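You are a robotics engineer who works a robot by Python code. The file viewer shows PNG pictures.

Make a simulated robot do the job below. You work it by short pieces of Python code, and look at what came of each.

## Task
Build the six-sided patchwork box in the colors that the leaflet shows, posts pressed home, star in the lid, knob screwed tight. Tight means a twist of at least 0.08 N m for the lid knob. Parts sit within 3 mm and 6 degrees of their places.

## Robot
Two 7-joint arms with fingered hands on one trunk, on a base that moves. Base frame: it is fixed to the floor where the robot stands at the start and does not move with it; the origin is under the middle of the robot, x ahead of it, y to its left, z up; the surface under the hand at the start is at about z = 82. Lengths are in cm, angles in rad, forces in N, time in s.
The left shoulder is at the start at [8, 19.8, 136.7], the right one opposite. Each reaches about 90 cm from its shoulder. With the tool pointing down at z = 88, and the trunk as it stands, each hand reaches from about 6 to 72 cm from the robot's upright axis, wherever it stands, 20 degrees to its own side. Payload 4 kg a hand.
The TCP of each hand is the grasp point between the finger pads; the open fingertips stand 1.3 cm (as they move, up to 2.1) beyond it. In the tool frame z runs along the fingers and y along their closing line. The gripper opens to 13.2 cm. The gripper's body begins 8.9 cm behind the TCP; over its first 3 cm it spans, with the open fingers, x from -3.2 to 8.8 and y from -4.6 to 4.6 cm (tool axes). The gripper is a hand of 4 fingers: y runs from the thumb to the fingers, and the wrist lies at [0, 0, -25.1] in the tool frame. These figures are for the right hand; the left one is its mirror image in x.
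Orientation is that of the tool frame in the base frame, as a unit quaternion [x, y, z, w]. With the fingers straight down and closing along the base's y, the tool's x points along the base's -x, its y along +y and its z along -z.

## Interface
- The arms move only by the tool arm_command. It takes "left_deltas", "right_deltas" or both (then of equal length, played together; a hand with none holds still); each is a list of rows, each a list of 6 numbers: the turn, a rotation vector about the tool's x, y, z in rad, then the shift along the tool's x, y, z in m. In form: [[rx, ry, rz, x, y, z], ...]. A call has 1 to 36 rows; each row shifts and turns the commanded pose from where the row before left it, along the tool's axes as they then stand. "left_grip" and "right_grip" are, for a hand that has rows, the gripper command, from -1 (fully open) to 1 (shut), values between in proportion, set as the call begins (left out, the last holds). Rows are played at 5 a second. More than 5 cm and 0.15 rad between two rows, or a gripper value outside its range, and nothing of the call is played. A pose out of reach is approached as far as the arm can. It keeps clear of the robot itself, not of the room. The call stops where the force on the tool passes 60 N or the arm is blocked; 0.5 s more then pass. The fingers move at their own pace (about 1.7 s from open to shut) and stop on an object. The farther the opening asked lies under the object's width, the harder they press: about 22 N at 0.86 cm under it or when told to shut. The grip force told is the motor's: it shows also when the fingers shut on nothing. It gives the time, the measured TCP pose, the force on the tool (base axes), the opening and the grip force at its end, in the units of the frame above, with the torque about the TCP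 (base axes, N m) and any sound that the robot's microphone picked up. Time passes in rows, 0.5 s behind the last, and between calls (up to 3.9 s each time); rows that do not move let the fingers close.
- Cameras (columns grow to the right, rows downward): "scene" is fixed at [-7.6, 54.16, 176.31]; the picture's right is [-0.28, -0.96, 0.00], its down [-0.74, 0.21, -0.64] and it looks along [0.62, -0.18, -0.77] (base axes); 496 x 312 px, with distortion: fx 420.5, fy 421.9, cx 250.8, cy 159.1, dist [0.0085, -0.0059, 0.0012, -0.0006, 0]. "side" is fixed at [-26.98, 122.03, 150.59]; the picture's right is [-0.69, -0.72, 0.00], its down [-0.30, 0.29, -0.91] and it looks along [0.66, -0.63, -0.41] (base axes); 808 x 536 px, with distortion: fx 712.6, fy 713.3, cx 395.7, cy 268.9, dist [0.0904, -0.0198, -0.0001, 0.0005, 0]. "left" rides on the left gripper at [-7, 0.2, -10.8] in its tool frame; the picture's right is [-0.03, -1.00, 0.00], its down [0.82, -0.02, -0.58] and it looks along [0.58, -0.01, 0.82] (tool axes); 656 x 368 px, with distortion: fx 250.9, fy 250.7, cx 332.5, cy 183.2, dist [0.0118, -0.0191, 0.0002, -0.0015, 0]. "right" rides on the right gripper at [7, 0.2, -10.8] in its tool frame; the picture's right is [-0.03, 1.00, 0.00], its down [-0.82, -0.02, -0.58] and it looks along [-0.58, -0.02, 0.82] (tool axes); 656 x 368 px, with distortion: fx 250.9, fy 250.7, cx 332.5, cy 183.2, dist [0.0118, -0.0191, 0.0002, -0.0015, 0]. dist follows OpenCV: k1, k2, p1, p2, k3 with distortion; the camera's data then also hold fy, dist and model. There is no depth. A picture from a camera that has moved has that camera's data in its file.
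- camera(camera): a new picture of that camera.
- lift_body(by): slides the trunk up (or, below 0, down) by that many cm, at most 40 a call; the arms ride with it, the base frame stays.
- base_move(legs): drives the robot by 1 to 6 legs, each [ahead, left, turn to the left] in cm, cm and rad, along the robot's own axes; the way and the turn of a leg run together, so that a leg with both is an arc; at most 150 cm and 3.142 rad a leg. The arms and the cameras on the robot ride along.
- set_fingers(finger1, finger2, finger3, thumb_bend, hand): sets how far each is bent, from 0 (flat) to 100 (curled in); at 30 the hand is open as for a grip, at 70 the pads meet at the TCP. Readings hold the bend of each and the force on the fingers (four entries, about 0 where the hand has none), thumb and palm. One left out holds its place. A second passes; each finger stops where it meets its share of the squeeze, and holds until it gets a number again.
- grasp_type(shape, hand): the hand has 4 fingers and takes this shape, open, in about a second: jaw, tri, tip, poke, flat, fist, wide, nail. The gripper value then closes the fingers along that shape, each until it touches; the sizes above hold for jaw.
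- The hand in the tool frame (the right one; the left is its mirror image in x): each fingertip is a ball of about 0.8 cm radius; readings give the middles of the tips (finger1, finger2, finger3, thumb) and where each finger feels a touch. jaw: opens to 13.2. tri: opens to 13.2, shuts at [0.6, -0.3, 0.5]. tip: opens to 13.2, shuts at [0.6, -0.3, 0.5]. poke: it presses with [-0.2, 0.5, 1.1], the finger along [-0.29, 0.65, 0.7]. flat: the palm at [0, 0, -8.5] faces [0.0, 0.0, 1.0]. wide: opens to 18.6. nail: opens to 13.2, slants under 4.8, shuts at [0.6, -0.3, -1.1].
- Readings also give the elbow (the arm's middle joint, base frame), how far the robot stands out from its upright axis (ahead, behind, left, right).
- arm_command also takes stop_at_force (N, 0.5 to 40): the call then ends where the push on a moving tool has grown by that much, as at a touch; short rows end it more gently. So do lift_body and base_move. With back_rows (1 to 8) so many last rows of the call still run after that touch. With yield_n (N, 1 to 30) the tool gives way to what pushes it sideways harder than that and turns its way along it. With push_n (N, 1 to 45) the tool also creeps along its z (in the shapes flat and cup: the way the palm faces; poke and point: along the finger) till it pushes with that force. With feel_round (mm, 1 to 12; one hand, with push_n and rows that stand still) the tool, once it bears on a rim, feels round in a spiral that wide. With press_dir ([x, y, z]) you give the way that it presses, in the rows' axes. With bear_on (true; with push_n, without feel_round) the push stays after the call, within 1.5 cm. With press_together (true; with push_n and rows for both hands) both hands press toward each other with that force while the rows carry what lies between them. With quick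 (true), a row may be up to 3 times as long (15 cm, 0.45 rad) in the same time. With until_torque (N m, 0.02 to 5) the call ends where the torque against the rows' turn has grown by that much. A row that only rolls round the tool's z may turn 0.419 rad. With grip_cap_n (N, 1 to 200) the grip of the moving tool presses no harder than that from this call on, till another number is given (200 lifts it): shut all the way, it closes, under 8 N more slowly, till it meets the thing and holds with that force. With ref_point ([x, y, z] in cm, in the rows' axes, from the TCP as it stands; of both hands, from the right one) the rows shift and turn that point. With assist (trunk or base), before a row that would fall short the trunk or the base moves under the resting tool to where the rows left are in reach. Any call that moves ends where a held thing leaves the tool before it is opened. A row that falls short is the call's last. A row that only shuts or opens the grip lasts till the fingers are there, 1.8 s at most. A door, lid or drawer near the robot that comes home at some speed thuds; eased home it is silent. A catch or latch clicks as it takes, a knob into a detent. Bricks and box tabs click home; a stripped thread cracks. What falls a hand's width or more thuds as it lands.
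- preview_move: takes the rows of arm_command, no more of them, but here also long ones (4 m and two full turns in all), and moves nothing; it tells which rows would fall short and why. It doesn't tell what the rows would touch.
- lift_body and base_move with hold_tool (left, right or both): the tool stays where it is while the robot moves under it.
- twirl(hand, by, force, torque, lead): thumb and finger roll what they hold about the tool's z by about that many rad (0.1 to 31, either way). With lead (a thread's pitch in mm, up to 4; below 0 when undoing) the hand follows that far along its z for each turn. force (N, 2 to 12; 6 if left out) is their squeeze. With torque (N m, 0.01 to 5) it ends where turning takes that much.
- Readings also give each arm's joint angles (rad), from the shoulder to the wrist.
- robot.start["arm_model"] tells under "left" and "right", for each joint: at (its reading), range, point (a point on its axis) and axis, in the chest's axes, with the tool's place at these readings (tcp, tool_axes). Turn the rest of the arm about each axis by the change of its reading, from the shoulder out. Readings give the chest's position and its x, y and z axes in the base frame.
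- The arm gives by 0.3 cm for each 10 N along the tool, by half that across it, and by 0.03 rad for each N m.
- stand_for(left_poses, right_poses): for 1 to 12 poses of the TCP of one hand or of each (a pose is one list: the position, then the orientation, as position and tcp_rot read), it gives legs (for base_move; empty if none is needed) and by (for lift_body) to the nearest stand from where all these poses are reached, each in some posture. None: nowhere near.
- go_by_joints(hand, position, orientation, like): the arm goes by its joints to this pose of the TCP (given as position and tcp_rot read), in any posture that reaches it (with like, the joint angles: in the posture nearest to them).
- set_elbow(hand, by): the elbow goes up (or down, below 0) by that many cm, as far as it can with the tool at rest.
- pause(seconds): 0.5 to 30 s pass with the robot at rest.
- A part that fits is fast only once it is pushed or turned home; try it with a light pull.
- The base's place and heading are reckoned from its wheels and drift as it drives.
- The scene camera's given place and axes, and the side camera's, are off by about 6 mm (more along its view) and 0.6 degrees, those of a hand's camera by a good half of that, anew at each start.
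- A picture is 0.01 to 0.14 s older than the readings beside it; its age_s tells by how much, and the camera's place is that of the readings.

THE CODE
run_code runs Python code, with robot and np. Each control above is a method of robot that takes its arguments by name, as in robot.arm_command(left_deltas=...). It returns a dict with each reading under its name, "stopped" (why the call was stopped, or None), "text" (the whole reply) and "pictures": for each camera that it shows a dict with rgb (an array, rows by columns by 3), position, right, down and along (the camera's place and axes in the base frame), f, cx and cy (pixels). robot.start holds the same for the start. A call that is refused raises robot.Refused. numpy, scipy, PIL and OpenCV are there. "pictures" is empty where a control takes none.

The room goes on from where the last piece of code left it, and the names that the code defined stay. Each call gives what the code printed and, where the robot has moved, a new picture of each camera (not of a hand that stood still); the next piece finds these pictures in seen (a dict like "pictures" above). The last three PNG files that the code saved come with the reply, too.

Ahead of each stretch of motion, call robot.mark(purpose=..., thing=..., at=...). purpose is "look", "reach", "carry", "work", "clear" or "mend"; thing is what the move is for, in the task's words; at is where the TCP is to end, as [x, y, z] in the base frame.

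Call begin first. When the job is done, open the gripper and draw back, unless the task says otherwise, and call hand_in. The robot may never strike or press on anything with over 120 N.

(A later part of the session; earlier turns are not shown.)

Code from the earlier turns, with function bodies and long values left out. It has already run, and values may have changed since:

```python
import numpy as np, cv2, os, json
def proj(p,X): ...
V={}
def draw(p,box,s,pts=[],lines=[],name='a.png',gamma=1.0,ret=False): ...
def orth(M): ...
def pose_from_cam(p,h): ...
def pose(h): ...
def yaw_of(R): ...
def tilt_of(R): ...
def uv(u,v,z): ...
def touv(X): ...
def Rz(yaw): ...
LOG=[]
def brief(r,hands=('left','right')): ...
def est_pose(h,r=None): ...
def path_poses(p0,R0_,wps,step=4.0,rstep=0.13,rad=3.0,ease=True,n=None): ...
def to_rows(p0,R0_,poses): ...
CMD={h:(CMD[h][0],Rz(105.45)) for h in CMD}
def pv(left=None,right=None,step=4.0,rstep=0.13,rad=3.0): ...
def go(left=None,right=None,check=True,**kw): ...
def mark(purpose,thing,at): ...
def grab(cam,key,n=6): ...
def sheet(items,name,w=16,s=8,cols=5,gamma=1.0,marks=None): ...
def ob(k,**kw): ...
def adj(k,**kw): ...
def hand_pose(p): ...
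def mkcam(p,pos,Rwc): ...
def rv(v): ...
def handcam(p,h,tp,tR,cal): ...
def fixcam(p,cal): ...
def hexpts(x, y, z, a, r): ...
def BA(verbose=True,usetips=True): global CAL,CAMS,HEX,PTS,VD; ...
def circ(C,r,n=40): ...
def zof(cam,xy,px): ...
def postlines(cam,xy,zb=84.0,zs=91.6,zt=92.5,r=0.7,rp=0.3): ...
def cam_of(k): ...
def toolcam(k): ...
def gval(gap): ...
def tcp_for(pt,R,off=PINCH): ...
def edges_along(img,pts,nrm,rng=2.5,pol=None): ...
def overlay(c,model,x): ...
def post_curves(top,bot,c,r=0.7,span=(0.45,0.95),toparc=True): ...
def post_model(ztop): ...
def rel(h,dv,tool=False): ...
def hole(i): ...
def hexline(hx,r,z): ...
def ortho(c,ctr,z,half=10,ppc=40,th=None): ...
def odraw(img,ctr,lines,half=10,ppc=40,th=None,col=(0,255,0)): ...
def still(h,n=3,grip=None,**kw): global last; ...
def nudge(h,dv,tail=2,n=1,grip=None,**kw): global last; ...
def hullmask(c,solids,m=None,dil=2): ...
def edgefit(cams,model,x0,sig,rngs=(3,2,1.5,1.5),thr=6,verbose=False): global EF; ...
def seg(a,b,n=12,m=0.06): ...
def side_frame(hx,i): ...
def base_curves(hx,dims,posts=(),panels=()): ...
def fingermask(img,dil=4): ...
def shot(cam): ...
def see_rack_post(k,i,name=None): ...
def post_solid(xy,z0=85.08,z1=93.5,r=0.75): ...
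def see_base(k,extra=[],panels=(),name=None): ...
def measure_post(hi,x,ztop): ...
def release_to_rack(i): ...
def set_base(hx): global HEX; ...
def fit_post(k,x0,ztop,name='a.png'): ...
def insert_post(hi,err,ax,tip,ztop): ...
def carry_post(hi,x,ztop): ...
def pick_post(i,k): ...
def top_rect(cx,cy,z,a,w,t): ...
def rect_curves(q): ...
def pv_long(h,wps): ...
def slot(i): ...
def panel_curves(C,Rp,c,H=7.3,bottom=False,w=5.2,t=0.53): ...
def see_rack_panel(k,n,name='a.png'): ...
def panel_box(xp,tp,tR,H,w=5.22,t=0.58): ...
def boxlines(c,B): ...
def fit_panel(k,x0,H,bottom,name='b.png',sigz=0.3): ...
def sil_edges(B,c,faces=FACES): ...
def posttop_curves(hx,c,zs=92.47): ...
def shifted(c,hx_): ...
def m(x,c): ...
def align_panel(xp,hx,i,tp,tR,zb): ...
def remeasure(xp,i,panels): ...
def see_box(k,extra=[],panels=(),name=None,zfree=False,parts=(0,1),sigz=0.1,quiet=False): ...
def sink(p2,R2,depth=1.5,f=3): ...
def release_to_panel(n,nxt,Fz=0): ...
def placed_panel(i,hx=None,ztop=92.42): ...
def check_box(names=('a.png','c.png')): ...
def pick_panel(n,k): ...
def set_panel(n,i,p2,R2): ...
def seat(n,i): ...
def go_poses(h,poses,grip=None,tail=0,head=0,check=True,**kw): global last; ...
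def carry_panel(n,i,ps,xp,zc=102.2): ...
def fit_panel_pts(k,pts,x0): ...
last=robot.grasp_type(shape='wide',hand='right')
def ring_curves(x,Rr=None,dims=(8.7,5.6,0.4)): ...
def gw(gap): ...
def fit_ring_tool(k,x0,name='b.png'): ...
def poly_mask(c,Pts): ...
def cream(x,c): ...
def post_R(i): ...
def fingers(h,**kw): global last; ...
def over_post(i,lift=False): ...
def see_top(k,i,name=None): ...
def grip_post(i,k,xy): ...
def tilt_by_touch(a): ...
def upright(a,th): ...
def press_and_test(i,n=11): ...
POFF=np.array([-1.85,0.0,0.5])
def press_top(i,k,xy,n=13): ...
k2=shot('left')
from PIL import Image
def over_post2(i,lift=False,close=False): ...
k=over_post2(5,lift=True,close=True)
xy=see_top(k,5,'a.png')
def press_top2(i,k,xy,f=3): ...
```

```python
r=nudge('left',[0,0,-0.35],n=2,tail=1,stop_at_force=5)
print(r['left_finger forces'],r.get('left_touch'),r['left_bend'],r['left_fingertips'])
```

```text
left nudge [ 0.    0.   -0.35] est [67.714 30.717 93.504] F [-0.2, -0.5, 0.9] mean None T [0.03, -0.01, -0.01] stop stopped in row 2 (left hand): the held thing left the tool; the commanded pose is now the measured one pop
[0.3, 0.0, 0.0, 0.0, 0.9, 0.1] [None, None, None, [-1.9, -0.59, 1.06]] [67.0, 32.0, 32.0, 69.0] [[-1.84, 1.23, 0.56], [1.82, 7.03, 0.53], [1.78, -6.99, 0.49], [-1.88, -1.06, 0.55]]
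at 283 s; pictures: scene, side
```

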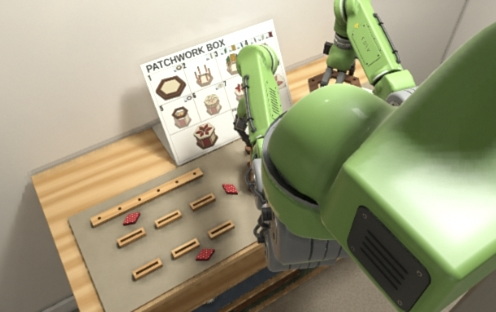

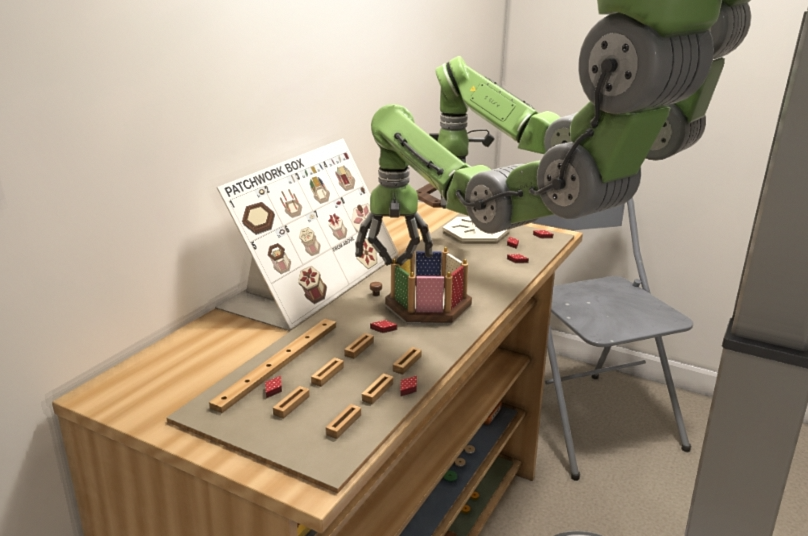

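```python
def lg(j,h='left'):
    L=LOG[j].split('\n')
    keep=[l.replace(h+'_','') for l in L if l.startswith(('time_s','heard','stop',h+'_contact',h+'_mean',h+'_finger forces',h+'_position',h+'_bend',h+'_touch',h+'_torque')) or not (':' in l and l.split(':')[0].replace('left_','').replace('right_','').replace('left ','').replace('right ','') in ['tcp_rot','finger_gap','finger_force','shape','fingertips','joint angles','elbow','position','contact_force','mean force','torque','bend','finger forces','touch',"joints allow a turn about the tool's z of",'trunk travel (down, up)','robot x, y, heading','stands out','chest position','chest axes'])]
    print(j,' | '.join(keep))
for j in range(114,119): lg(j,'right')
for j in range(123,len(LOG)): lg(j)
```

```text
114 time_s: 237.9 | position: [74.82, 9.12, 83.78] | contact_force: [0.3, -0.2, 2.2] | mean force: [0.15, 0.38, 2.29] | torque: [0.04, 0.02, -0.01] | bend: [24.0, 24.0, 25.0, 20.0] | finger forces: [12.2, 12.2, 12.7, 0.0, 11.8, 0.0] | touch: [[1.86, 7.49, -0.11], [-1.74, 7.54, -0.13], [-1.81, -7.48, -0.09], [1.74, -7.39, -0.14]]
115 time_s: 242.0 | position: [61.2, 27.13, 95.02] | contact_force: [-0.9, -0.3, -0.8] | torque: [-0.03, 0.01, -0.01] | bend: [24.0, 25.0, 25.0, 21.0] | finger forces: [12.4, 12.1, 12.6, 0.1, 12.2, 0.0] | touch: [[1.7, 7.52, -0.14], [-1.79, 7.4, -0.14], [-1.75, -7.39, -0.03], [1.81, -7.36, -0.06]]
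116 time_s: 244.1 | position: [61.39, 27.11, 93.49] | contact_force: [-0.6, 0.6, 1.0] | torque: [0.02, 0.0, 0.03] | bend: [24.0, 25.0, 25.0, 22.0] | finger forces: [12.3, 12.1, 12.8, 0.1, 12.1, 0.1] | touch: [[1.84, 7.5, -0.12], [-1.79, 7.59, -0.13], [-1.82, -7.4, 0.08], [1.83, -7.38, -0.15]] | stopped in row 8 (right hand): the force on the tool changed by as much as was asked; the commanded pose now lies on the row's line, as far along as the tool got
117 time_s: 245.3 | position: [61.47, 27.22, 93.2] | contact_force: [-3.0, -3.0, 21.8] | mean force: [-2.12, -1.94, 15.89] | torque: [0.01, 0.09, -0.02] | bend: [24.0, 24.0, 24.0, 20.0] | finger forces: [12.6, 12.0, 13.5, 0.0, 10.9, 0.0] | touch: [[1.81, 7.47, -0.34], [-1.76, 7.38, -0.23], [-1.85, -7.57, -0.15], [1.88, -7.45, -0.24]] | heard: pop
118 time_s: 246.4 | position: [61.35, 27.06, 93.43] | contact_force: [1.0, 0.8, 3.7] | mean force: [0.16, -0.16, 4.34] | torque: [0.0, 0.03, -0.02] | bend: [24.0, 25.0, 25.0, 20.0] | finger forces: [12.3, 11.9, 13.1, 0.0, 11.2, 0.0] | touch: [[1.77, 7.53, -0.11], [-1.77, 7.4, -0.16], [-1.79, -7.43, -0.09], [1.83, -7.39, -0.09]] | heard: pop, pop, pop
123 time_s: 255.4 | position: [54.21, 27.22, 95.19] | contact_force: [0.7, 0.9, 0.5] | torque: [-0.02, 0.02, 0.05] | bend: [63.0, 32.0, 32.0, 63.0] | finger forces: [0.0, 0.0, 0.0, 0.0, 0.0, 0.1]
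124 time_s: 257.2 | position: [54.22, 27.16, 91.88] | contact_force: [-0.6, -0.2, -0.1] | torque: [-0.04, 0.01, -0.01] | bend: [63.0, 32.0, 32.0, 63.0] | finger forces: [0.0, 0.0, 0.1, 0.0, 0.1, 0.0]
125 time_s: 258.3 | position: [54.2, 27.17, 91.91] | contact_force: [0.4, 0.0, 1.2] | mean force: [0.15, -0.09, 0.21] | torque: [0.03, 0.03, 0.0] | bend: [64.0, 32.0, 32.0, 70.0] | finger forces: [6.6, 0.0, 0.0, 0.0, 6.7, 0.0] | touch: [[-1.79, 1.22, 0.47], -, -, [-1.85, -0.21, 0.47]]
126 time_s: 259.4 | position: [54.71, 26.96, 91.8] | contact_force: [-0.4, -0.2, 1.8] | mean force: [-0.2, 0.1, 1.42] | torque: [-0.01, 0.03, 0.04] | bend: [64.0, 32.0, 32.0, 70.0] | finger forces: [7.0, 0.0, 0.0, 0.0, 6.8, 0.0] | touch: [[-1.74, 1.15, 0.53], -, -, [-1.88, -0.15, 0.56]]
127 time_s: 260.6 | position: [54.69, 26.96, 91.89] | contact_force: [3.8, -1.2, 0.0] | mean force: [1.49, -0.87, 0.37] | torque: [-0.03, 0.04, -0.09] | bend: [62.0, 32.0, 32.0, 73.0] | finger forces: [9.6, 0.1, 0.1, 0.1, 13.9, 0.0] | touch: [[-1.74, 1.6, 0.6], -, -, [-1.83, 0.18, 0.38]] | heard: snap
128 time_s: 261.9 | position: [54.5, 27.09, 91.81] | contact_force: [-2.8, 0.1, 1.0] | mean force: [-1.88, 0.5, 0.58] | torque: [0.0, 0.05, 0.08] | bend: [65.0, 32.0, 32.0, 70.0] | finger forces: [7.0, 0.0, 0.0, 0.1, 4.0, 0.1] | touch: [[-1.76, 1.03, 0.58], -, -, [-1.9, -0.4, 0.55]]
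129 time_s: 262.5 | position: [54.5, 26.97, 91.84] | contact_force: [2.1, -0.8, -0.4] | torque: [0.0, 0.03, -0.04] | bend: [64.0, 32.0, 32.0, 69.0] | finger forces: [7.2, 0.0, 0.1, 0.1, 9.4, 0.0] | touch: [[-1.8, 1.05, 0.55], -, -, [-1.82, -0.27, 0.53]]
130 time_s: 263.8 | position: [54.54, 27.14, 91.08] | contact_force: [-1.4, 0.4, 2.9] | mean force: [0.04, -0.23, 4.39] | torque: [0.06, 0.03, -0.02] | bend: [66.0, 32.0, 32.0, 70.0] | finger forces: [8.2, 0.1, 0.0, 0.0, 7.3, 0.0] | touch: [[-1.81, 1.0, 0.48], -, -, [-1.88, -0.38, 0.57]]
131 time_s: 265.3 | position: [54.38, 27.04, 91.08] | contact_force: [-2.7, -0.4, -1.1] | mean force: [0.56, -1.23, 0.06] | torque: [-0.03, 0.03, 0.07] | bend: [66.0, 32.0, 32.0, 69.0] | finger forces: [5.4, 0.0, 0.0, 0.0, 3.5, 0.1] | touch: [[-1.79, 0.87, 0.51], -, -, [-1.86, -0.45, 0.58]]
132 time_s: 266.5 | position: [54.56, 27.02, 91.26] | contact_force: [0.6, -0.2, 0.4] | mean force: [-0.32, -0.17, -0.06] | torque: [0.0, 0.02, -0.02] | bend: [60.0, 32.0, 32.0, 63.0] | finger forces: [0.0, 0.1, 0.0, 0.0, 0.1, 0.0]
133 time_s: 268.4 | position: [54.51, 27.06, 95.64] | contact_force: [-0.6, 1.0, 0.2] | torque: [0.01, 0.0, 0.04] | bend: [60.0, 32.0, 32.0, 63.0] | finger forces: [0.0, 0.1, 0.1, 0.1, 0.0, 0.0]
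134 time_s: 269.3 | position: [54.5, 27.06, 95.63] | contact_force: [0.4, -0.1, 0.5] | mean force: [-0.41, -0.22, 0.06] | torque: [-0.02, -0.01, 0.0] | bend: [68.0, 32.0, 32.0, 69.0] | finger forces: [0.0, 0.0, 0.1, 0.1, 0.0, 0.0]
135 time_s: 271.1 | position: [67.6, 23.61, 95.26] | contact_force: [-0.2, 0.9, 0.4] | torque: [-0.02, 0.02, -0.02] | bend: [69.0, 32.0, 32.0, 69.0] | finger forces: [0.0, 0.0, 0.0, 0.0, 0.0, 0.0]
136 time_s: 271.9 | position: [67.65, 23.6, 95.23] | contact_force: [0.0, 0.1, 0.9] | mean force: [-0.16, 0.24, 0.0] | torque: [0.02, 0.0, -0.02] | bend: [68.0, 32.0, 32.0, 67.0] | finger forces: [0.1, 0.0, 0.0, 0.0, 0.0, 0.0]
137 time_s: 274.1 | position: [67.76, 23.3, 93.35] | contact_force: [-1.9, 0.3, 2.3] | torque: [0.05, -0.03, 0.03] | bend: [67.0, 32.0, 32.0, 69.0] | finger forces: [3.6, 0.0, 0.0, 0.0, 1.0, 0.1] | touch: [[-1.86, 0.86, 1.04], -, -, [-1.86, -0.47, 0.93]] | heard: snap | stopped in row 7 (left hand): the force on the tool changed by as much as was asked; the commanded pose now lies on the row's line, as far along as the tool got
138 time_s: 275.4 | position: [67.64, 23.35, 92.46] | contact_force: [-0.5, 0.0, -0.5] | mean force: [-2.24, 0.59, 3.72] | torque: [-0.02, 0.01, 0.01] | bend: [66.0, 32.0, 32.0, 69.0] | finger forces: [3.7, 0.0, 0.0, 0.0, 2.9, 0.1] | touch: [[-1.99, 0.67, 0.7], -, -, [-1.91, -0.72, 0.61]]
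139 time_s: 276.4 | position: [67.72, 23.36, 92.43] | contact_force: [-0.2, 0.6, 0.4] | mean force: [-0.47, -0.06, -0.22] | torque: [-0.01, -0.01, 0.01] | bend: [63.0, 32.0, 32.0, 63.0] | finger forces: [0.0, 0.1, 0.1, 0.0, 0.1, 0.0]
140 time_s: 279.1 | position: [67.59, 30.83, 95.31] | contact_force: [0.1, -0.1, 0.0] | torque: [0.01, 0.0, -0.01] | bend: [63.0, 32.0, 32.0, 63.0] | finger forces: [0.0, 0.1, 0.1, 0.1, 0.0, 0.0]
141 time_s: 280.0 | position: [67.54, 30.7, 95.16] | contact_force: [-0.4, -0.2, -0.6] | mean force: [-0.12, 0.02, -0.05] | torque: [-0.01, 0.01, 0.01] | bend: [68.0, 32.0, 32.0, 68.0] | finger forces: [0.0, 0.0, 0.0, 0.0, 0.0, 0.0]
142 time_s: 282.0 | position: [67.7, 30.69, 93.45] | contact_force: [0.1, -0.4, 0.4] | torque: [0.02, 0.06, -0.01] | bend: [68.0, 32.0, 32.0, 68.0] | finger forces: [0.4, 0.0, 0.0, 0.1, 0.6, 0.0] | touch: [[-1.93, 0.62, 0.97], -, -, [-1.93, -0.57, 0.9]] | stopped in row 6 (left hand): the force on the tool changed by as much as was asked; the commanded pose now lies on the row's line, as far along as the tool got
143 time_s: 282.8 | position: [67.7, 30.72, 93.48] | contact_force: [-0.2, -0.5, 0.9] | torque: [0.03, -0.01, -0.01] | bend: [67.0, 32.0, 32.0, 69.0] | finger forces: [0.3, 0.0, 0.0, 0.0, 0.9, 0.1] | touch: [-, -, -, [-1.9, -0.59, 1.06]] | heard: pop | stopped in row 2 (left hand): the held thing left the tool; the commanded pose is now the measured one
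at 283 s; pictures: none, as the robot has not moved
```

```python
k=shot('left');c=cam_of(k)
ims=[]
for i in (2,0,5):
    q=proj(c,np.r_[hole(i)[:2],92.8])[0]
    L=[proj(c,circ([*hole(i)[:2],z],rr)) for z,rr in[(92.47,0.7),(92.47,0.35),(93.15,0.35),(93.5,0.15)]]
    ims.append(np.vstack([draw(c,(q[0]-22,q[1]-22,q[0]+22,q[1]+22),10,[],l,ret=True,gamma=0.8)[:430,:430] for l in ([],L)]))
print([i.shape for i in ims])
Image.fromarray(np.hstack([cv2.resize(i,(430,860)) for i in ims])).save('a.png')
```

```text
[(860, 430, 3), (860, 430, 3), (860, 430, 3)]
at 283 s; pictures: a.png
```

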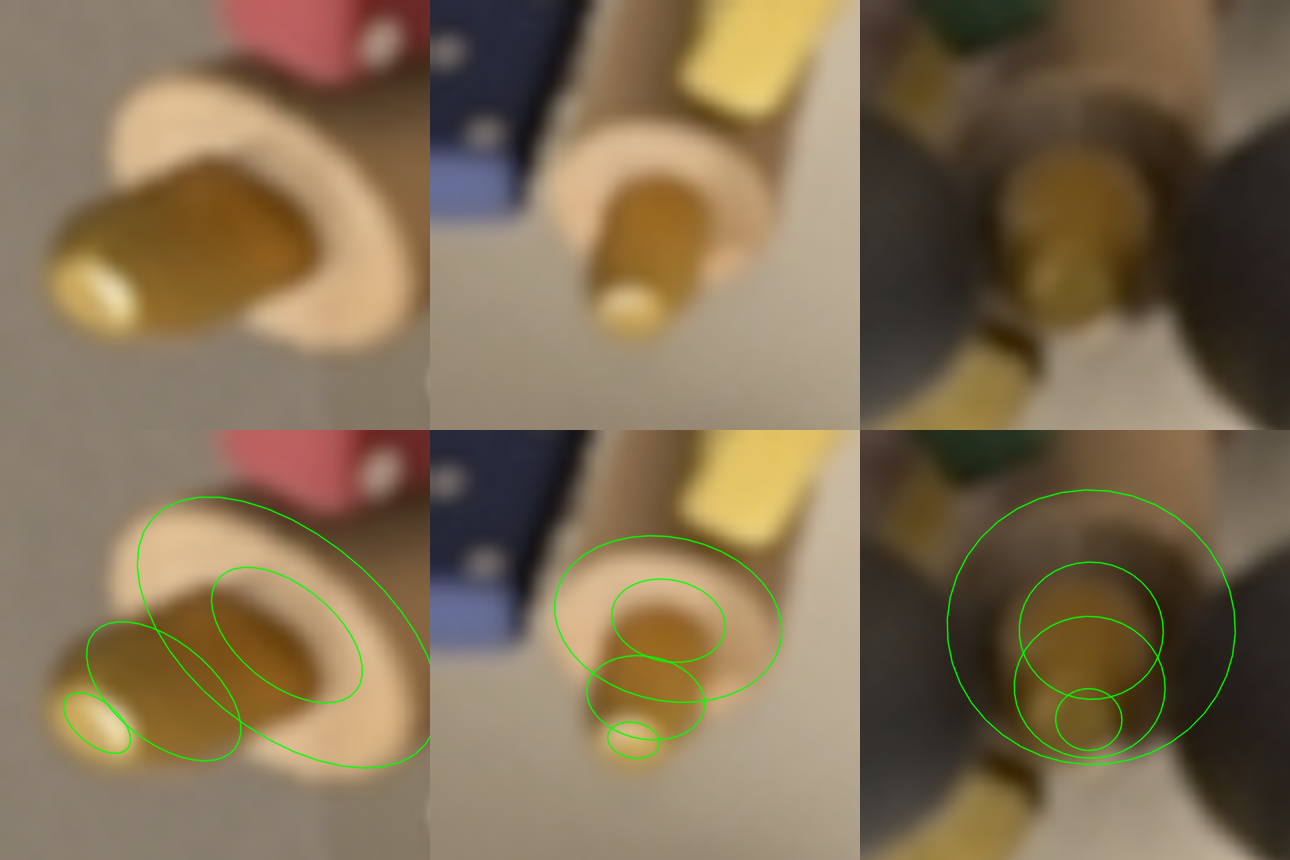

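```python
e=est_pose('left');CMD['left']=(e[0],CMD['left'][1])
mark("mend","post",e[0]-[0,0,0.3])
r=go(left=[rel('left',[0,0,-0.5])],step=0.25,ease=False,stop_at_force=3,quiet=True,check=False)
lg(len(LOG)-1);print(r['left_fingertips'])
```

```text
144 time_s: 284.0 | position: [67.73, 30.64, 93.43] | contact_force: [-0.2, 0.7, 2.3] | torque: [0.03, 0.04, 0.01] | bend: [68.0, 32.0, 32.0, 68.0] | finger forces: [1.9, 0.0, 0.0, 0.0, 1.5, 0.1] | touch: [[-1.9, 0.59, 1.03], -, -, [-1.82, -0.77, 1.0]] | stopped in row 2 (left hand): the force on the tool changed by as much as was asked; the commanded pose now lies on the row's line, as far along as the tool got
[[-1.73, 1.1, 0.62], [1.82, 7.03, 0.53], [1.78, -6.99, 0.49], [-1.73, -1.22, 0.61]]
at 284 s; pictures: scene, side
```

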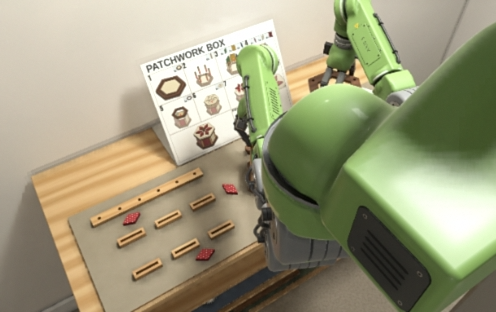

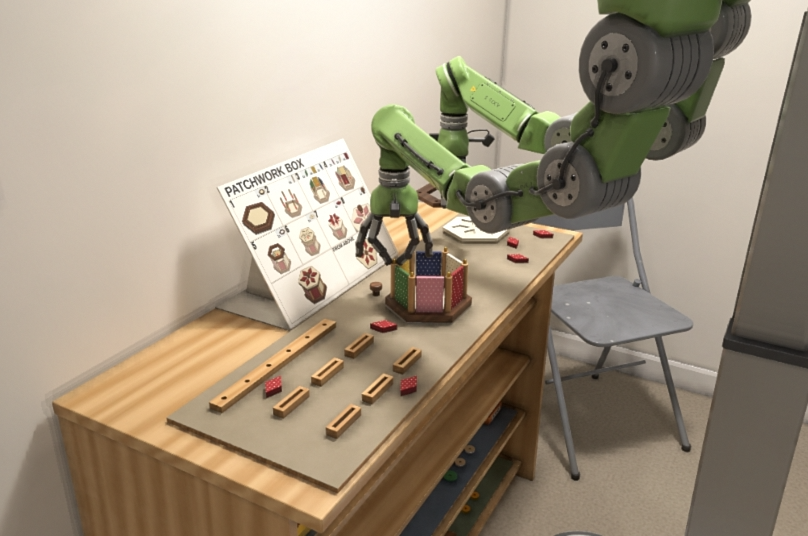

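```python
for it in range(4):
    r=nudge('left',[0,0,-0.17],n=1,tail=2)
    print('   ',r['left_finger forces'],r.get('left_touch'),r['left_fingertips'][0],r['left_fingertips'][3])
    F=r['left_mean force']
    if r.get('heard') or r['stopped'] or np.hypot(F[0],F[1])>2.2 or F[2]>9: break
    t=r.get('left_touch')
    if t is None or t[0] is None or t[3] is None or min(t[0][2],t[3][2])<0.8: break
```

```text
left nudge [ 0.    0.   -0.17] est [67.759 30.826 93.402] F [0.4, -0.3, 3.7] mean [-0.16, -0.63, 3.9] T [0.06, 0.06, -0.01] stop None 
    [2.5, 0.0, 0.1, 0.1, 2.2, 0.0] [[-1.89, 0.7, 1.0], None, None, [-1.95, -0.73, 1.02]] [-1.8, 1.23, 0.54] [-1.78, -1.13, 0.49]
left nudge [ 0.    0.   -0.17] est [67.698 30.731 93.312] F [-0.3, -0.5, 5.5] mean [0.41, -0.33, 5.24] T [0.09, 0.09, 0.03] stop None 
    [3.4, 0.0, 0.0, 0.0, 3.2, 0.0] [[-1.87, 0.73, 0.93], None, None, [-1.91, -0.7, 0.89]] [-1.73, 1.06, 0.37] [-1.77, -1.23, 0.57]
left nudge [ 0.    0.   -0.17] est [67.636 30.704 92.91 ] F [0.6, -0.4, 1.4] mean [0.22, -0.43, 6.45] T [0.01, 0.0, -0.03] stop None 
    [1.8, 0.1, 0.0, 0.0, 1.8, 0.0] [[-1.97, 0.58, 0.6], None, None, [-2.09, -0.71, 0.46]] [-1.79, 1.34, 0.55] [-1.72, -1.26, 0.47]
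at 287 s; pictures: scene, left, side
```

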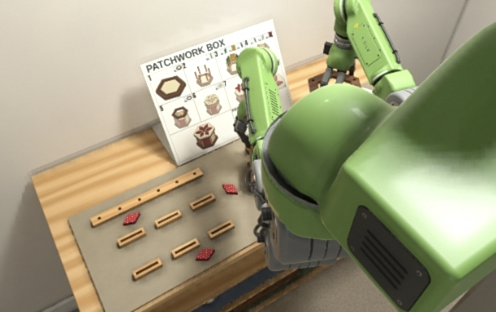

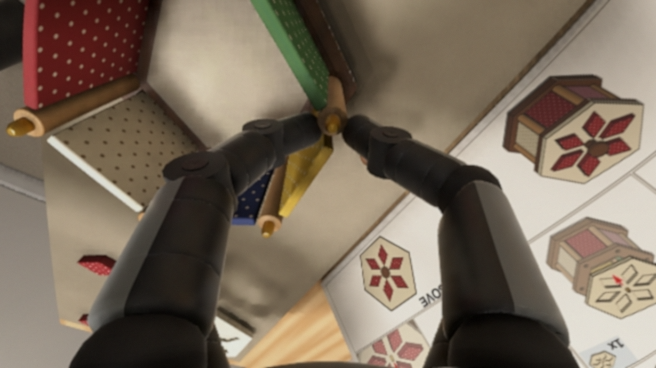

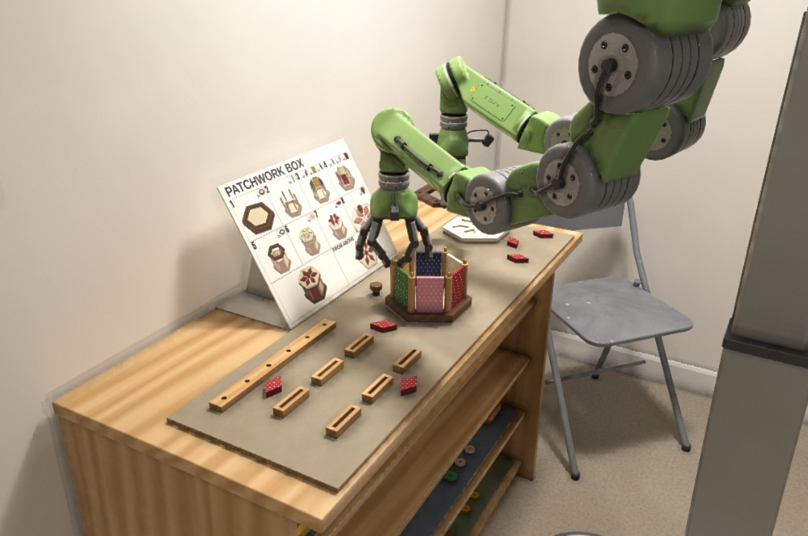

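```python
PSI={5:235,2:215,1:275,4:295}
def pinR(i): 
    q=hole(i)-HEX[0][:3];a=np.degrees(np.arctan2(q[1],q[0]));ps={5:225,2:225,1:285,4:285}[i]
    return Rz(a+180*np.round((ps-a)/180)+PSI[i]-ps)
g=tcp_for([*xy,93.1],pinR(5),POFF)
mark("mend","post",g)
fingers('left',finger1=64,thumb_bend=64)
p,R=CMD['left']
go(left=[(np.r_[p[:2],94.6],R),(np.r_[g[:2],95.2],pinR(5))],rad=0.3,step=2,quiet=True)
r=still('left',1,grip=gval(1.25),grip_cap_n=4)
print(r['left_fingertips'],r['left_finger_gap'],r.get('heard'))
k=shot('left');xy=see_top(k,5,'a.png')
```

```text
bend [64.0, 32.0, 32.0, 63.0] ff [0.0, 0.0, 0.1, 0.1, 0.0, 0.1] touch None F [-0.1, -0.9, 0.6] 
[[-1.75, 1.06, 0.44], [1.82, 1.48, 0.41], [1.79, -1.33, 0.37], [-1.8, -1.15, 0.53]] 1.3 None
post 5 seen-model [ 0.061 -0.043] n 46 med 0.52
at 292 s; pictures: scene, left, side, a.png
```

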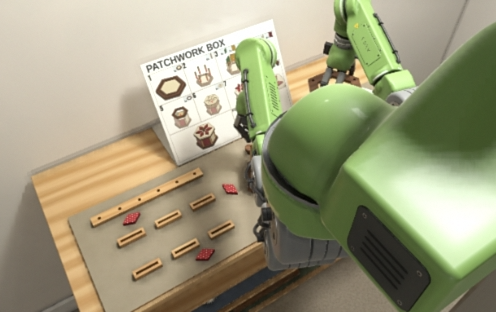

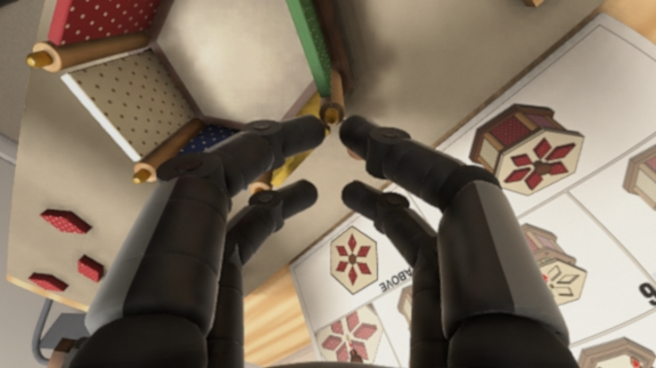

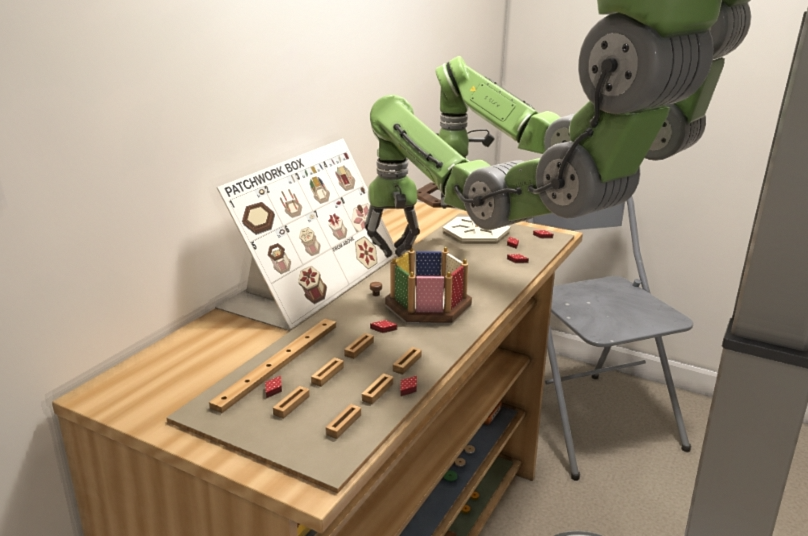

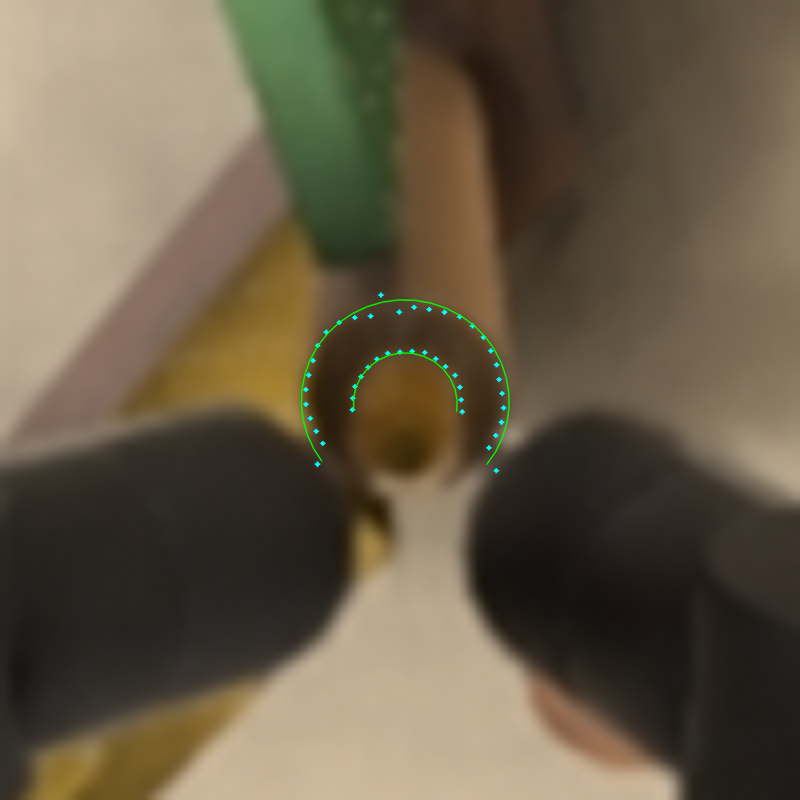

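```python
def down_on_pin(i,k,xy):
    tp,tR=hand_pose(V[k]);dl=tcp_for([*xy,93.12],tR,[-1.82,0,0.5])-tp;print('move',dl);assert np.abs(dl[:2]).max()<0.45
    p,R=CMD['left'];g=p+dl
    mark("mend","post",g)
    r=go(left=[(np.r_[g[:2],p[2]-0.4],R),(g,R)],step=0.4,rad=0.05,ease=False,stop_at_force=3,quiet=True,tail=2)
    lg(len(LOG)-1);print(r['left_fingertips'],est_pose('left')[0])
    return r
r=down_on_pin(5,k,xy)
```

```text
move [-0.006  0.051 -1.488]
151 time_s: 293.6 | position: [67.86, 30.98, 93.71] | contact_force: [0.0, 0.1, 0.5] | mean force: [0.25, 0.43, -0.57] | torque: [0.01, 0.0, 0.01] | bend: [66.0, 66.0, 66.0, 66.0] | finger forces: [0.0, 0.0, 0.1, 0.1, 0.0, 0.1]
[[-1.75, 1.37, 0.47], [1.83, 1.41, 0.47], [1.79, -1.34, 0.55], [-1.79, -1.38, 0.48]] [67.923 31.045 93.667]
at 294 s; pictures: scene, left, side
```

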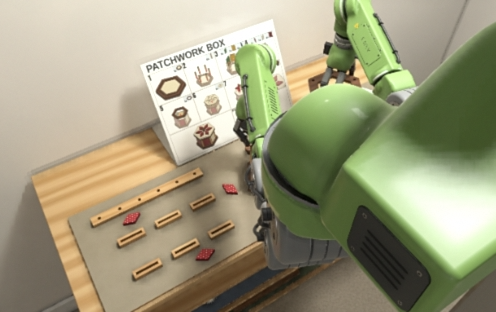

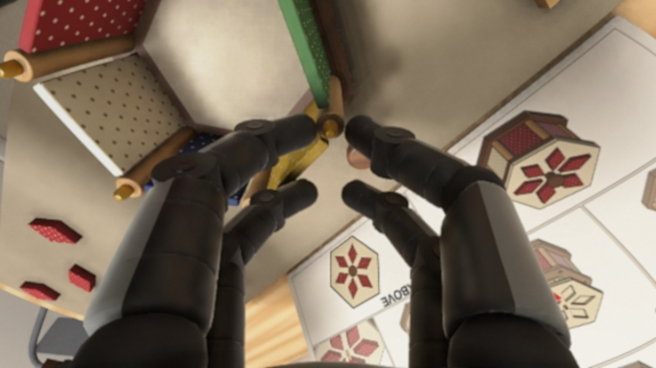

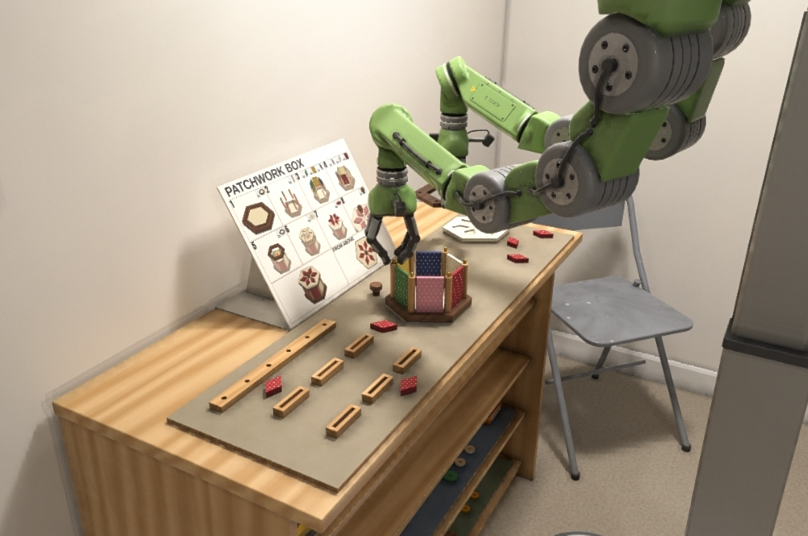

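```python
r=still('left',3,grip=1,grip_cap_n=7);lg(len(LOG)-1);print(r['left_fingertips'],r['left_finger_gap'],r['left_finger_force'])
```

```text
152 time_s: 294.9 | position: [67.84, 31.12, 93.58] | contact_force: [0.0, 0.6, 1.2] | mean force: [-0.05, 0.04, 0.45] | torque: [-0.01, -0.02, -0.02] | bend: [70.0, 71.0, 71.0, 68.0] | finger forces: [4.1, 0.0, 0.0, 0.0, 4.0, 0.0] | touch: [[-1.84, 0.41, 0.71], -, -, [-1.94, -0.48, 0.59]]
[[-1.76, 0.93, 0.59], [1.84, 0.63, 0.44], [1.89, -0.56, 0.43], [-1.87, -1.02, 0.58]] 0.37 5.1
at 295 s; pictures: scene, left, side
```

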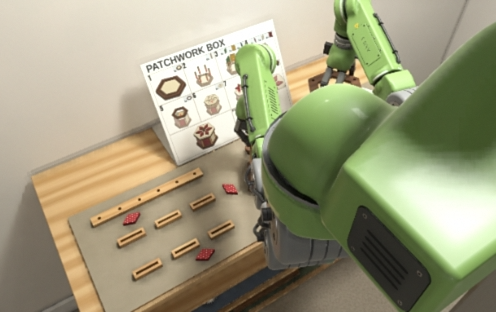

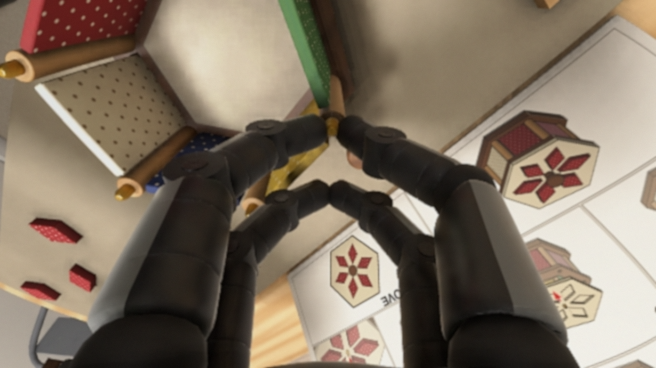

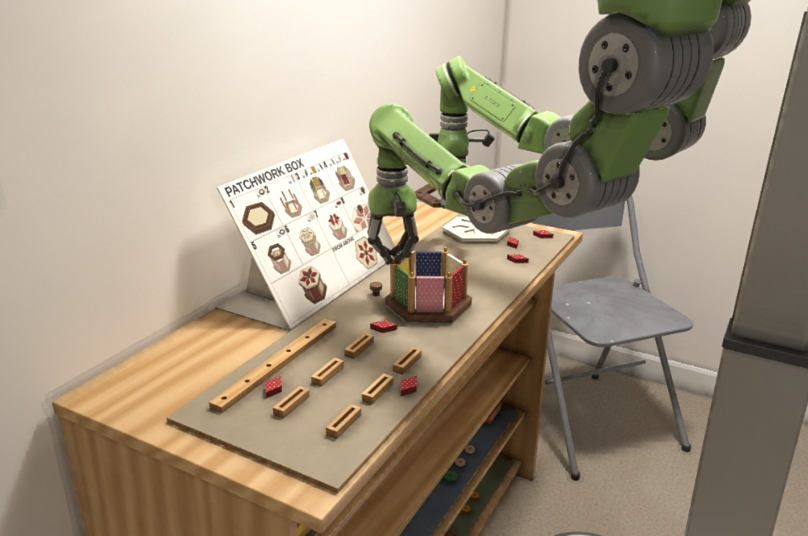

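```python
def press_pin(first=0.45,fmax=15):
    F=np.array(last.get('left_mean force') or [0,0,0.]);dz=first;tot=0;snap=False
    for it in range(6):
        lat=0.025*F[:2]*(np.hypot(*F[:2])>0.7)
        r=nudge('left',[lat[0],lat[1],-dz],n=1,tail=2);tot+=dz;dz=0.2
        F=np.array(r['left_mean force']);t=r.get('left_touch')
        print('   ',r['left_finger forces'],t,r['left_fingertips'][0],r['left_fingertips'][3])
        if r.get('heard'): snap=r['heard'];break
        if r['stopped'] or np.hypot(F[0],F[1])>3 or F[2]>fmax or est_pose('left')[0][2]<93.1: break
    return snap,tot,F
mark("mend","post",CMD['left'][0]-[0,0,0.5])
sn,tot,F=press_pin();print(sn,tot,F)
```

```text
left nudge [-0.    0.   -0.45] est [67.935 30.913 93.498] F [1.4, 0.0, 5.7] mean [-0.03, -0.26, 5.29] T [0.05, 0.09, 0.0] stop None snap
    [6.9, 0.0, 0.0, 0.0, 5.9, 0.2] [[-1.9, 0.5, 0.78], None, None, [-1.91, -0.5, 0.75]] [-1.76, 0.93, 0.59] [-1.79, -0.92, 0.55]
snap 0.45 [-0.03 -0.26  5.29]
at 296 s; pictures: scene, side
```

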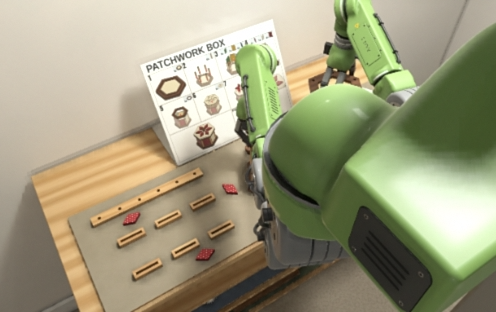

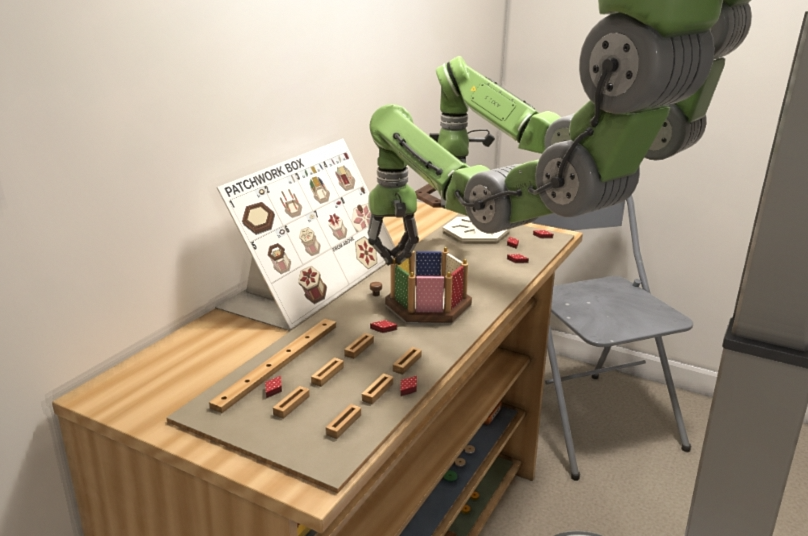

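```python
def leave_to_pin(tot,i):
    r=nudge('left',[0,0,tot+0.1],n=2,tail=2)
    mark("mend","post",tcp_for([*hole(i)[:2],93.1],pinR(i),POFF))
    r=still('left',1,grip=gval(1.3));print(r['left_finger forces'],r.get('heard'),r['left_finger_gap'])
    R2=pinR(i);g=tcp_for([*hole(i)[:2],93.1],R2,POFF);p0,R=CMD['left']
    r=go(left=[(np.r_[p0[:2],95.8],R),(np.r_[g[:2],96.0],R2),(np.r_[g[:2],95.2],R2)],rad=0.8,step=3,tail=1,quiet=True)
    print(r.get('heard'),r['stopped'])
    k=shot('left');return k,see_top(k,i,'a.png')
k,xy=leave_to_pin(tot,2)
```

```text
left nudge [0.   0.   0.55] est [67.922 31.016 93.879] F [-0.1, -0.7, -0.5] mean [0.74, -0.83, 0.04] T [-0.01, -0.07, 0.05] stop None 
[0.0, 0.0, 0.0, 0.0, 0.0, 0.1] None 1.32
None None
post 2 seen-model [0.016 0.023] n 45 med 0.33
at 301 s; pictures: scene, left, side, a.png
```

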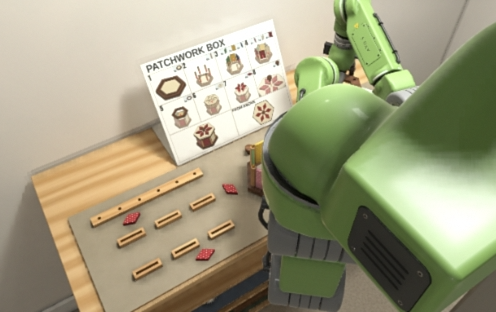

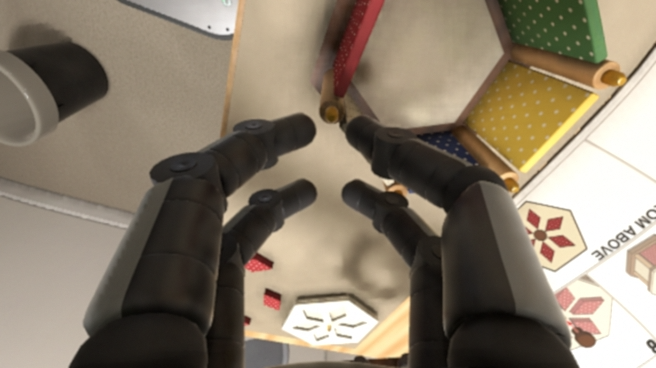

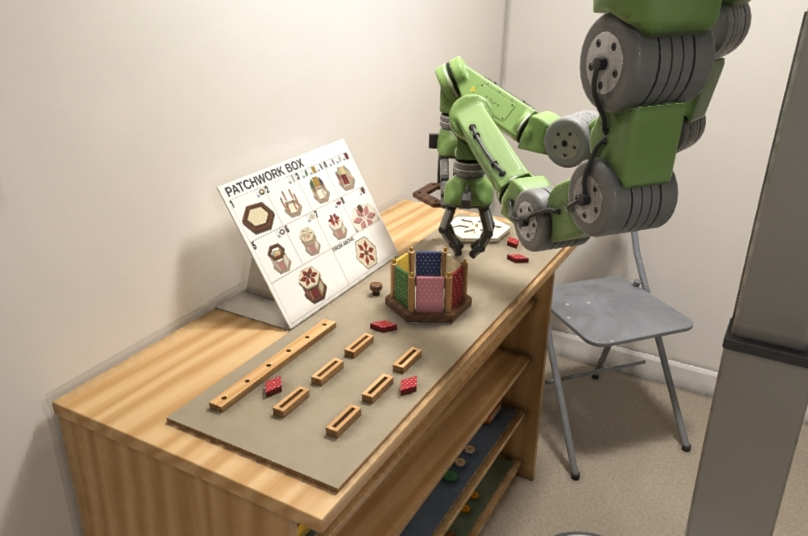

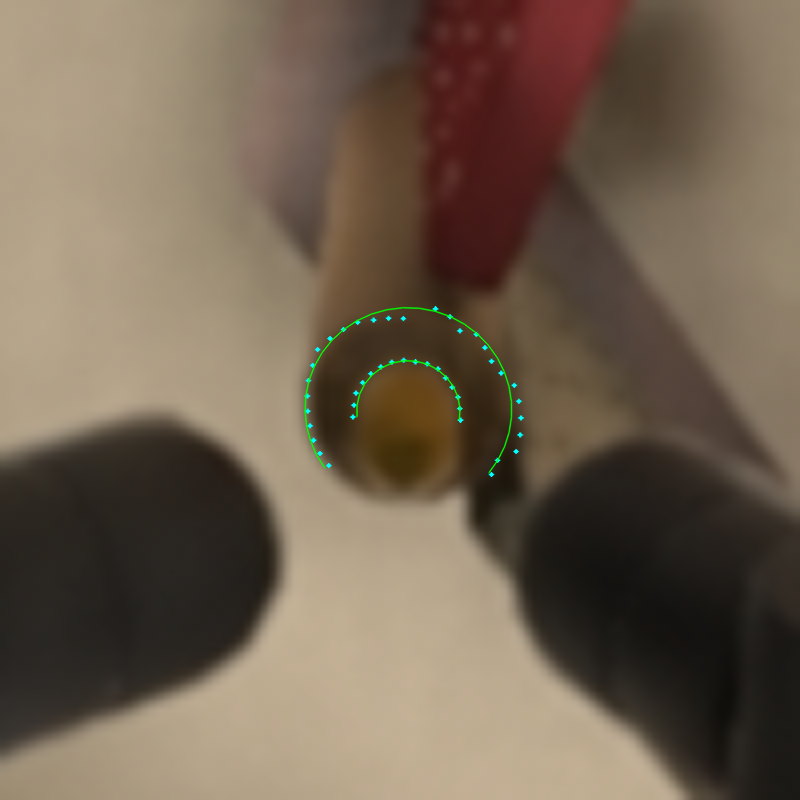

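```python
def pin_in_tool(name='a.png'):
    k=shot('left');c=cam_of(k);tp,tR=hand_pose(V[k]);ct=toolcam(k)
    q=proj(ct,[-1.82,0,0.6])[0]
    draw(c,(q[0]-40,q[1]-30,q[0]+40,q[1]+30),10,[],[proj(ct,circ([-1.82,0,z],rr)) for z,rr in[(1.15,0.7),(1.15,0.35),(0.15,0.22)]],name=name,gamma=0.8)
r=down_on_pin(2,k,xy);pin_in_tool()
```

```text
move [-0.015  0.103 -1.625]
157 time_s: 302.9 | position: [57.42, 20.62, 93.61] | contact_force: [-0.3, 0.3, 0.0] | mean force: [-0.04, 0.24, -0.08] | torque: [-0.03, -0.07, -0.04] | bend: [66.0, 66.0, 66.0, 66.0] | finger forces: [0.1, 0.0, 0.1, 0.0, 0.1, 0.0]
[[-1.83, 1.55, 0.6], [1.8, 1.47, 0.45], [1.78, -1.43, 0.47], [-1.81, -1.41, 0.5]] [57.418 20.696 93.604]
at 303 s; pictures: scene, left, side, a.png
```

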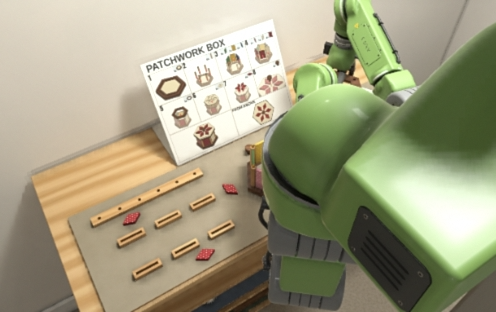

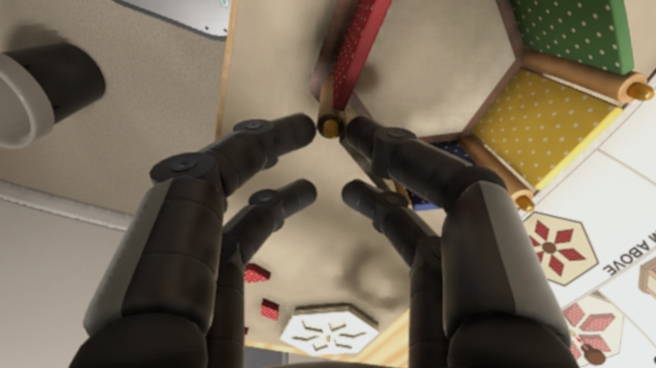

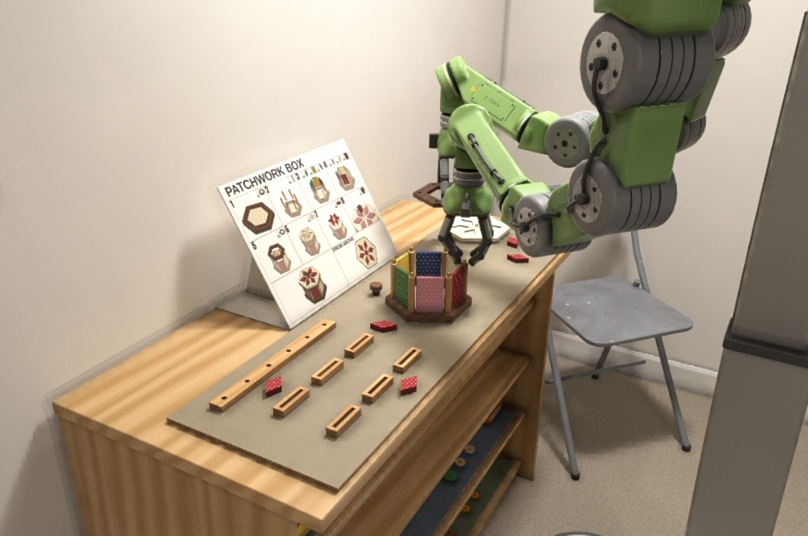

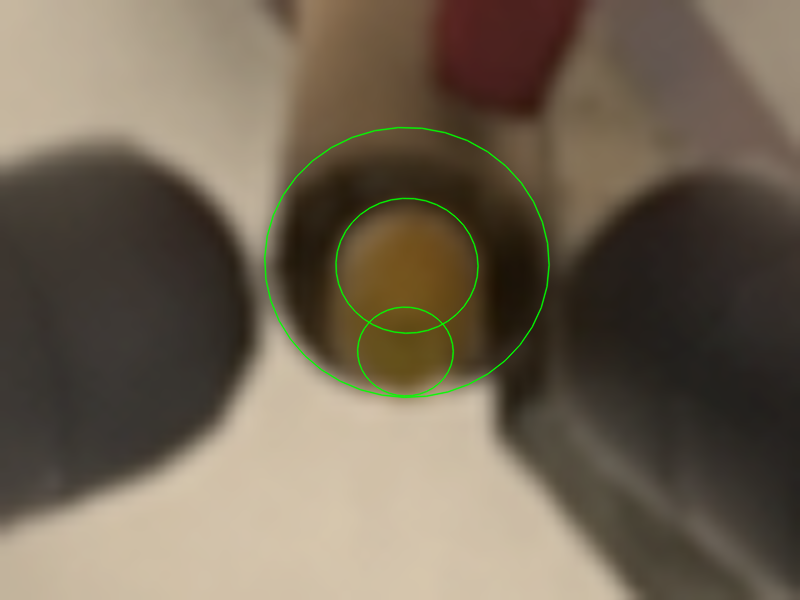

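```python
r=still('left',3,grip=1,grip_cap_n=7);lg(len(LOG)-1)
F=r['left_mean force']
if np.hypot(*F[:2])<2 and not r.get('heard'):
    sn,tot,F=press_pin(fmax=9);print(sn,tot,F)
```

```text
158 time_s: 304.3 | position: [57.41, 20.61, 93.62] | contact_force: [-0.1, -0.5, 1.4] | mean force: [-0.06, -0.05, 0.47] | torque: [0.04, 0.04, -0.01] | bend: [69.0, 71.0, 71.0, 69.0] | finger forces: [7.5, 0.1, 0.1, 0.0, 6.7, 0.0] | touch: [[-1.78, 0.41, 0.76], -, -, [-1.82, -0.41, 0.5]]
left nudge [-0.   -0.   -0.45] est [57.467 20.738 93.635] F [-1.7, -0.9, 10.7] mean [-1.81, -0.95, 9.94] T [0.12, 0.21, 0.01] stop None snap
    [13.4, 0.0, 0.0, 0.0, 8.6, 0.1] [[-1.97, 0.51, 1.0], None, None, [-1.81, -0.37, 0.56]] [-1.82, 0.7, 0.44] [-1.84, -0.87, 0.48]
snap 0.45 [-1.81 -0.95  9.94]
at 305 s; pictures: scene, left, side
```

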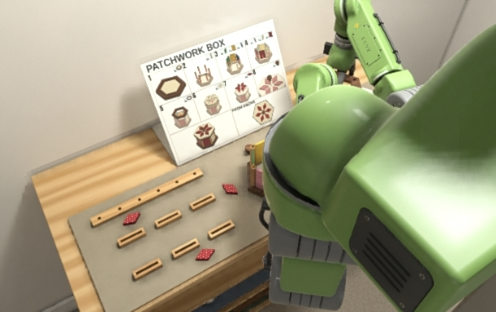

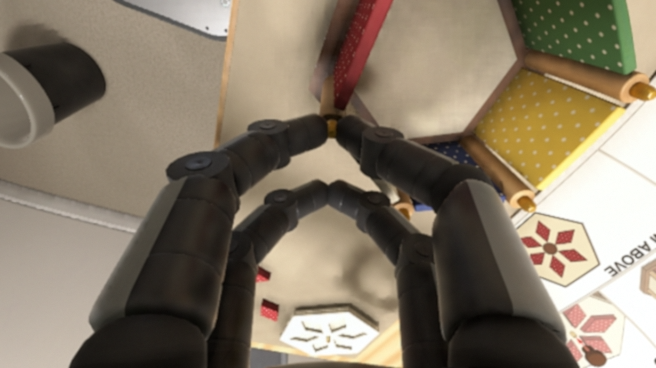

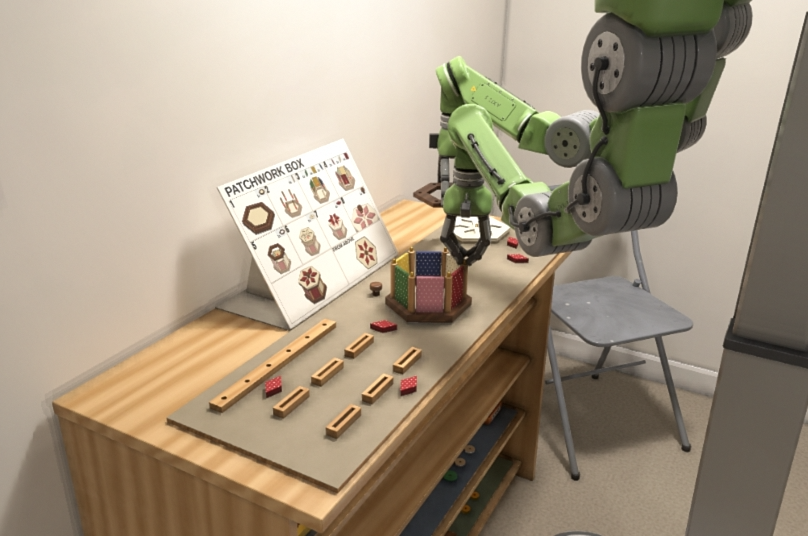

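```python
k,xy=leave_to_pin(tot-0.05,1)
```

```text
left nudge [0.  0.  0.5] est [57.366 20.688 93.665] F [0.2, -1.8, 2.8] mean [0.24, -1.14, 2.19] T [0.02, 0.08, 0.05] stop None 
[0.0, 0.1, 0.0, 0.0, 0.0, 0.1] None 1.28
None None
post 1 seen-model [-0.03   0.126] n 46 med 0.14
at 310 s; pictures: scene, left, side, a.png
```

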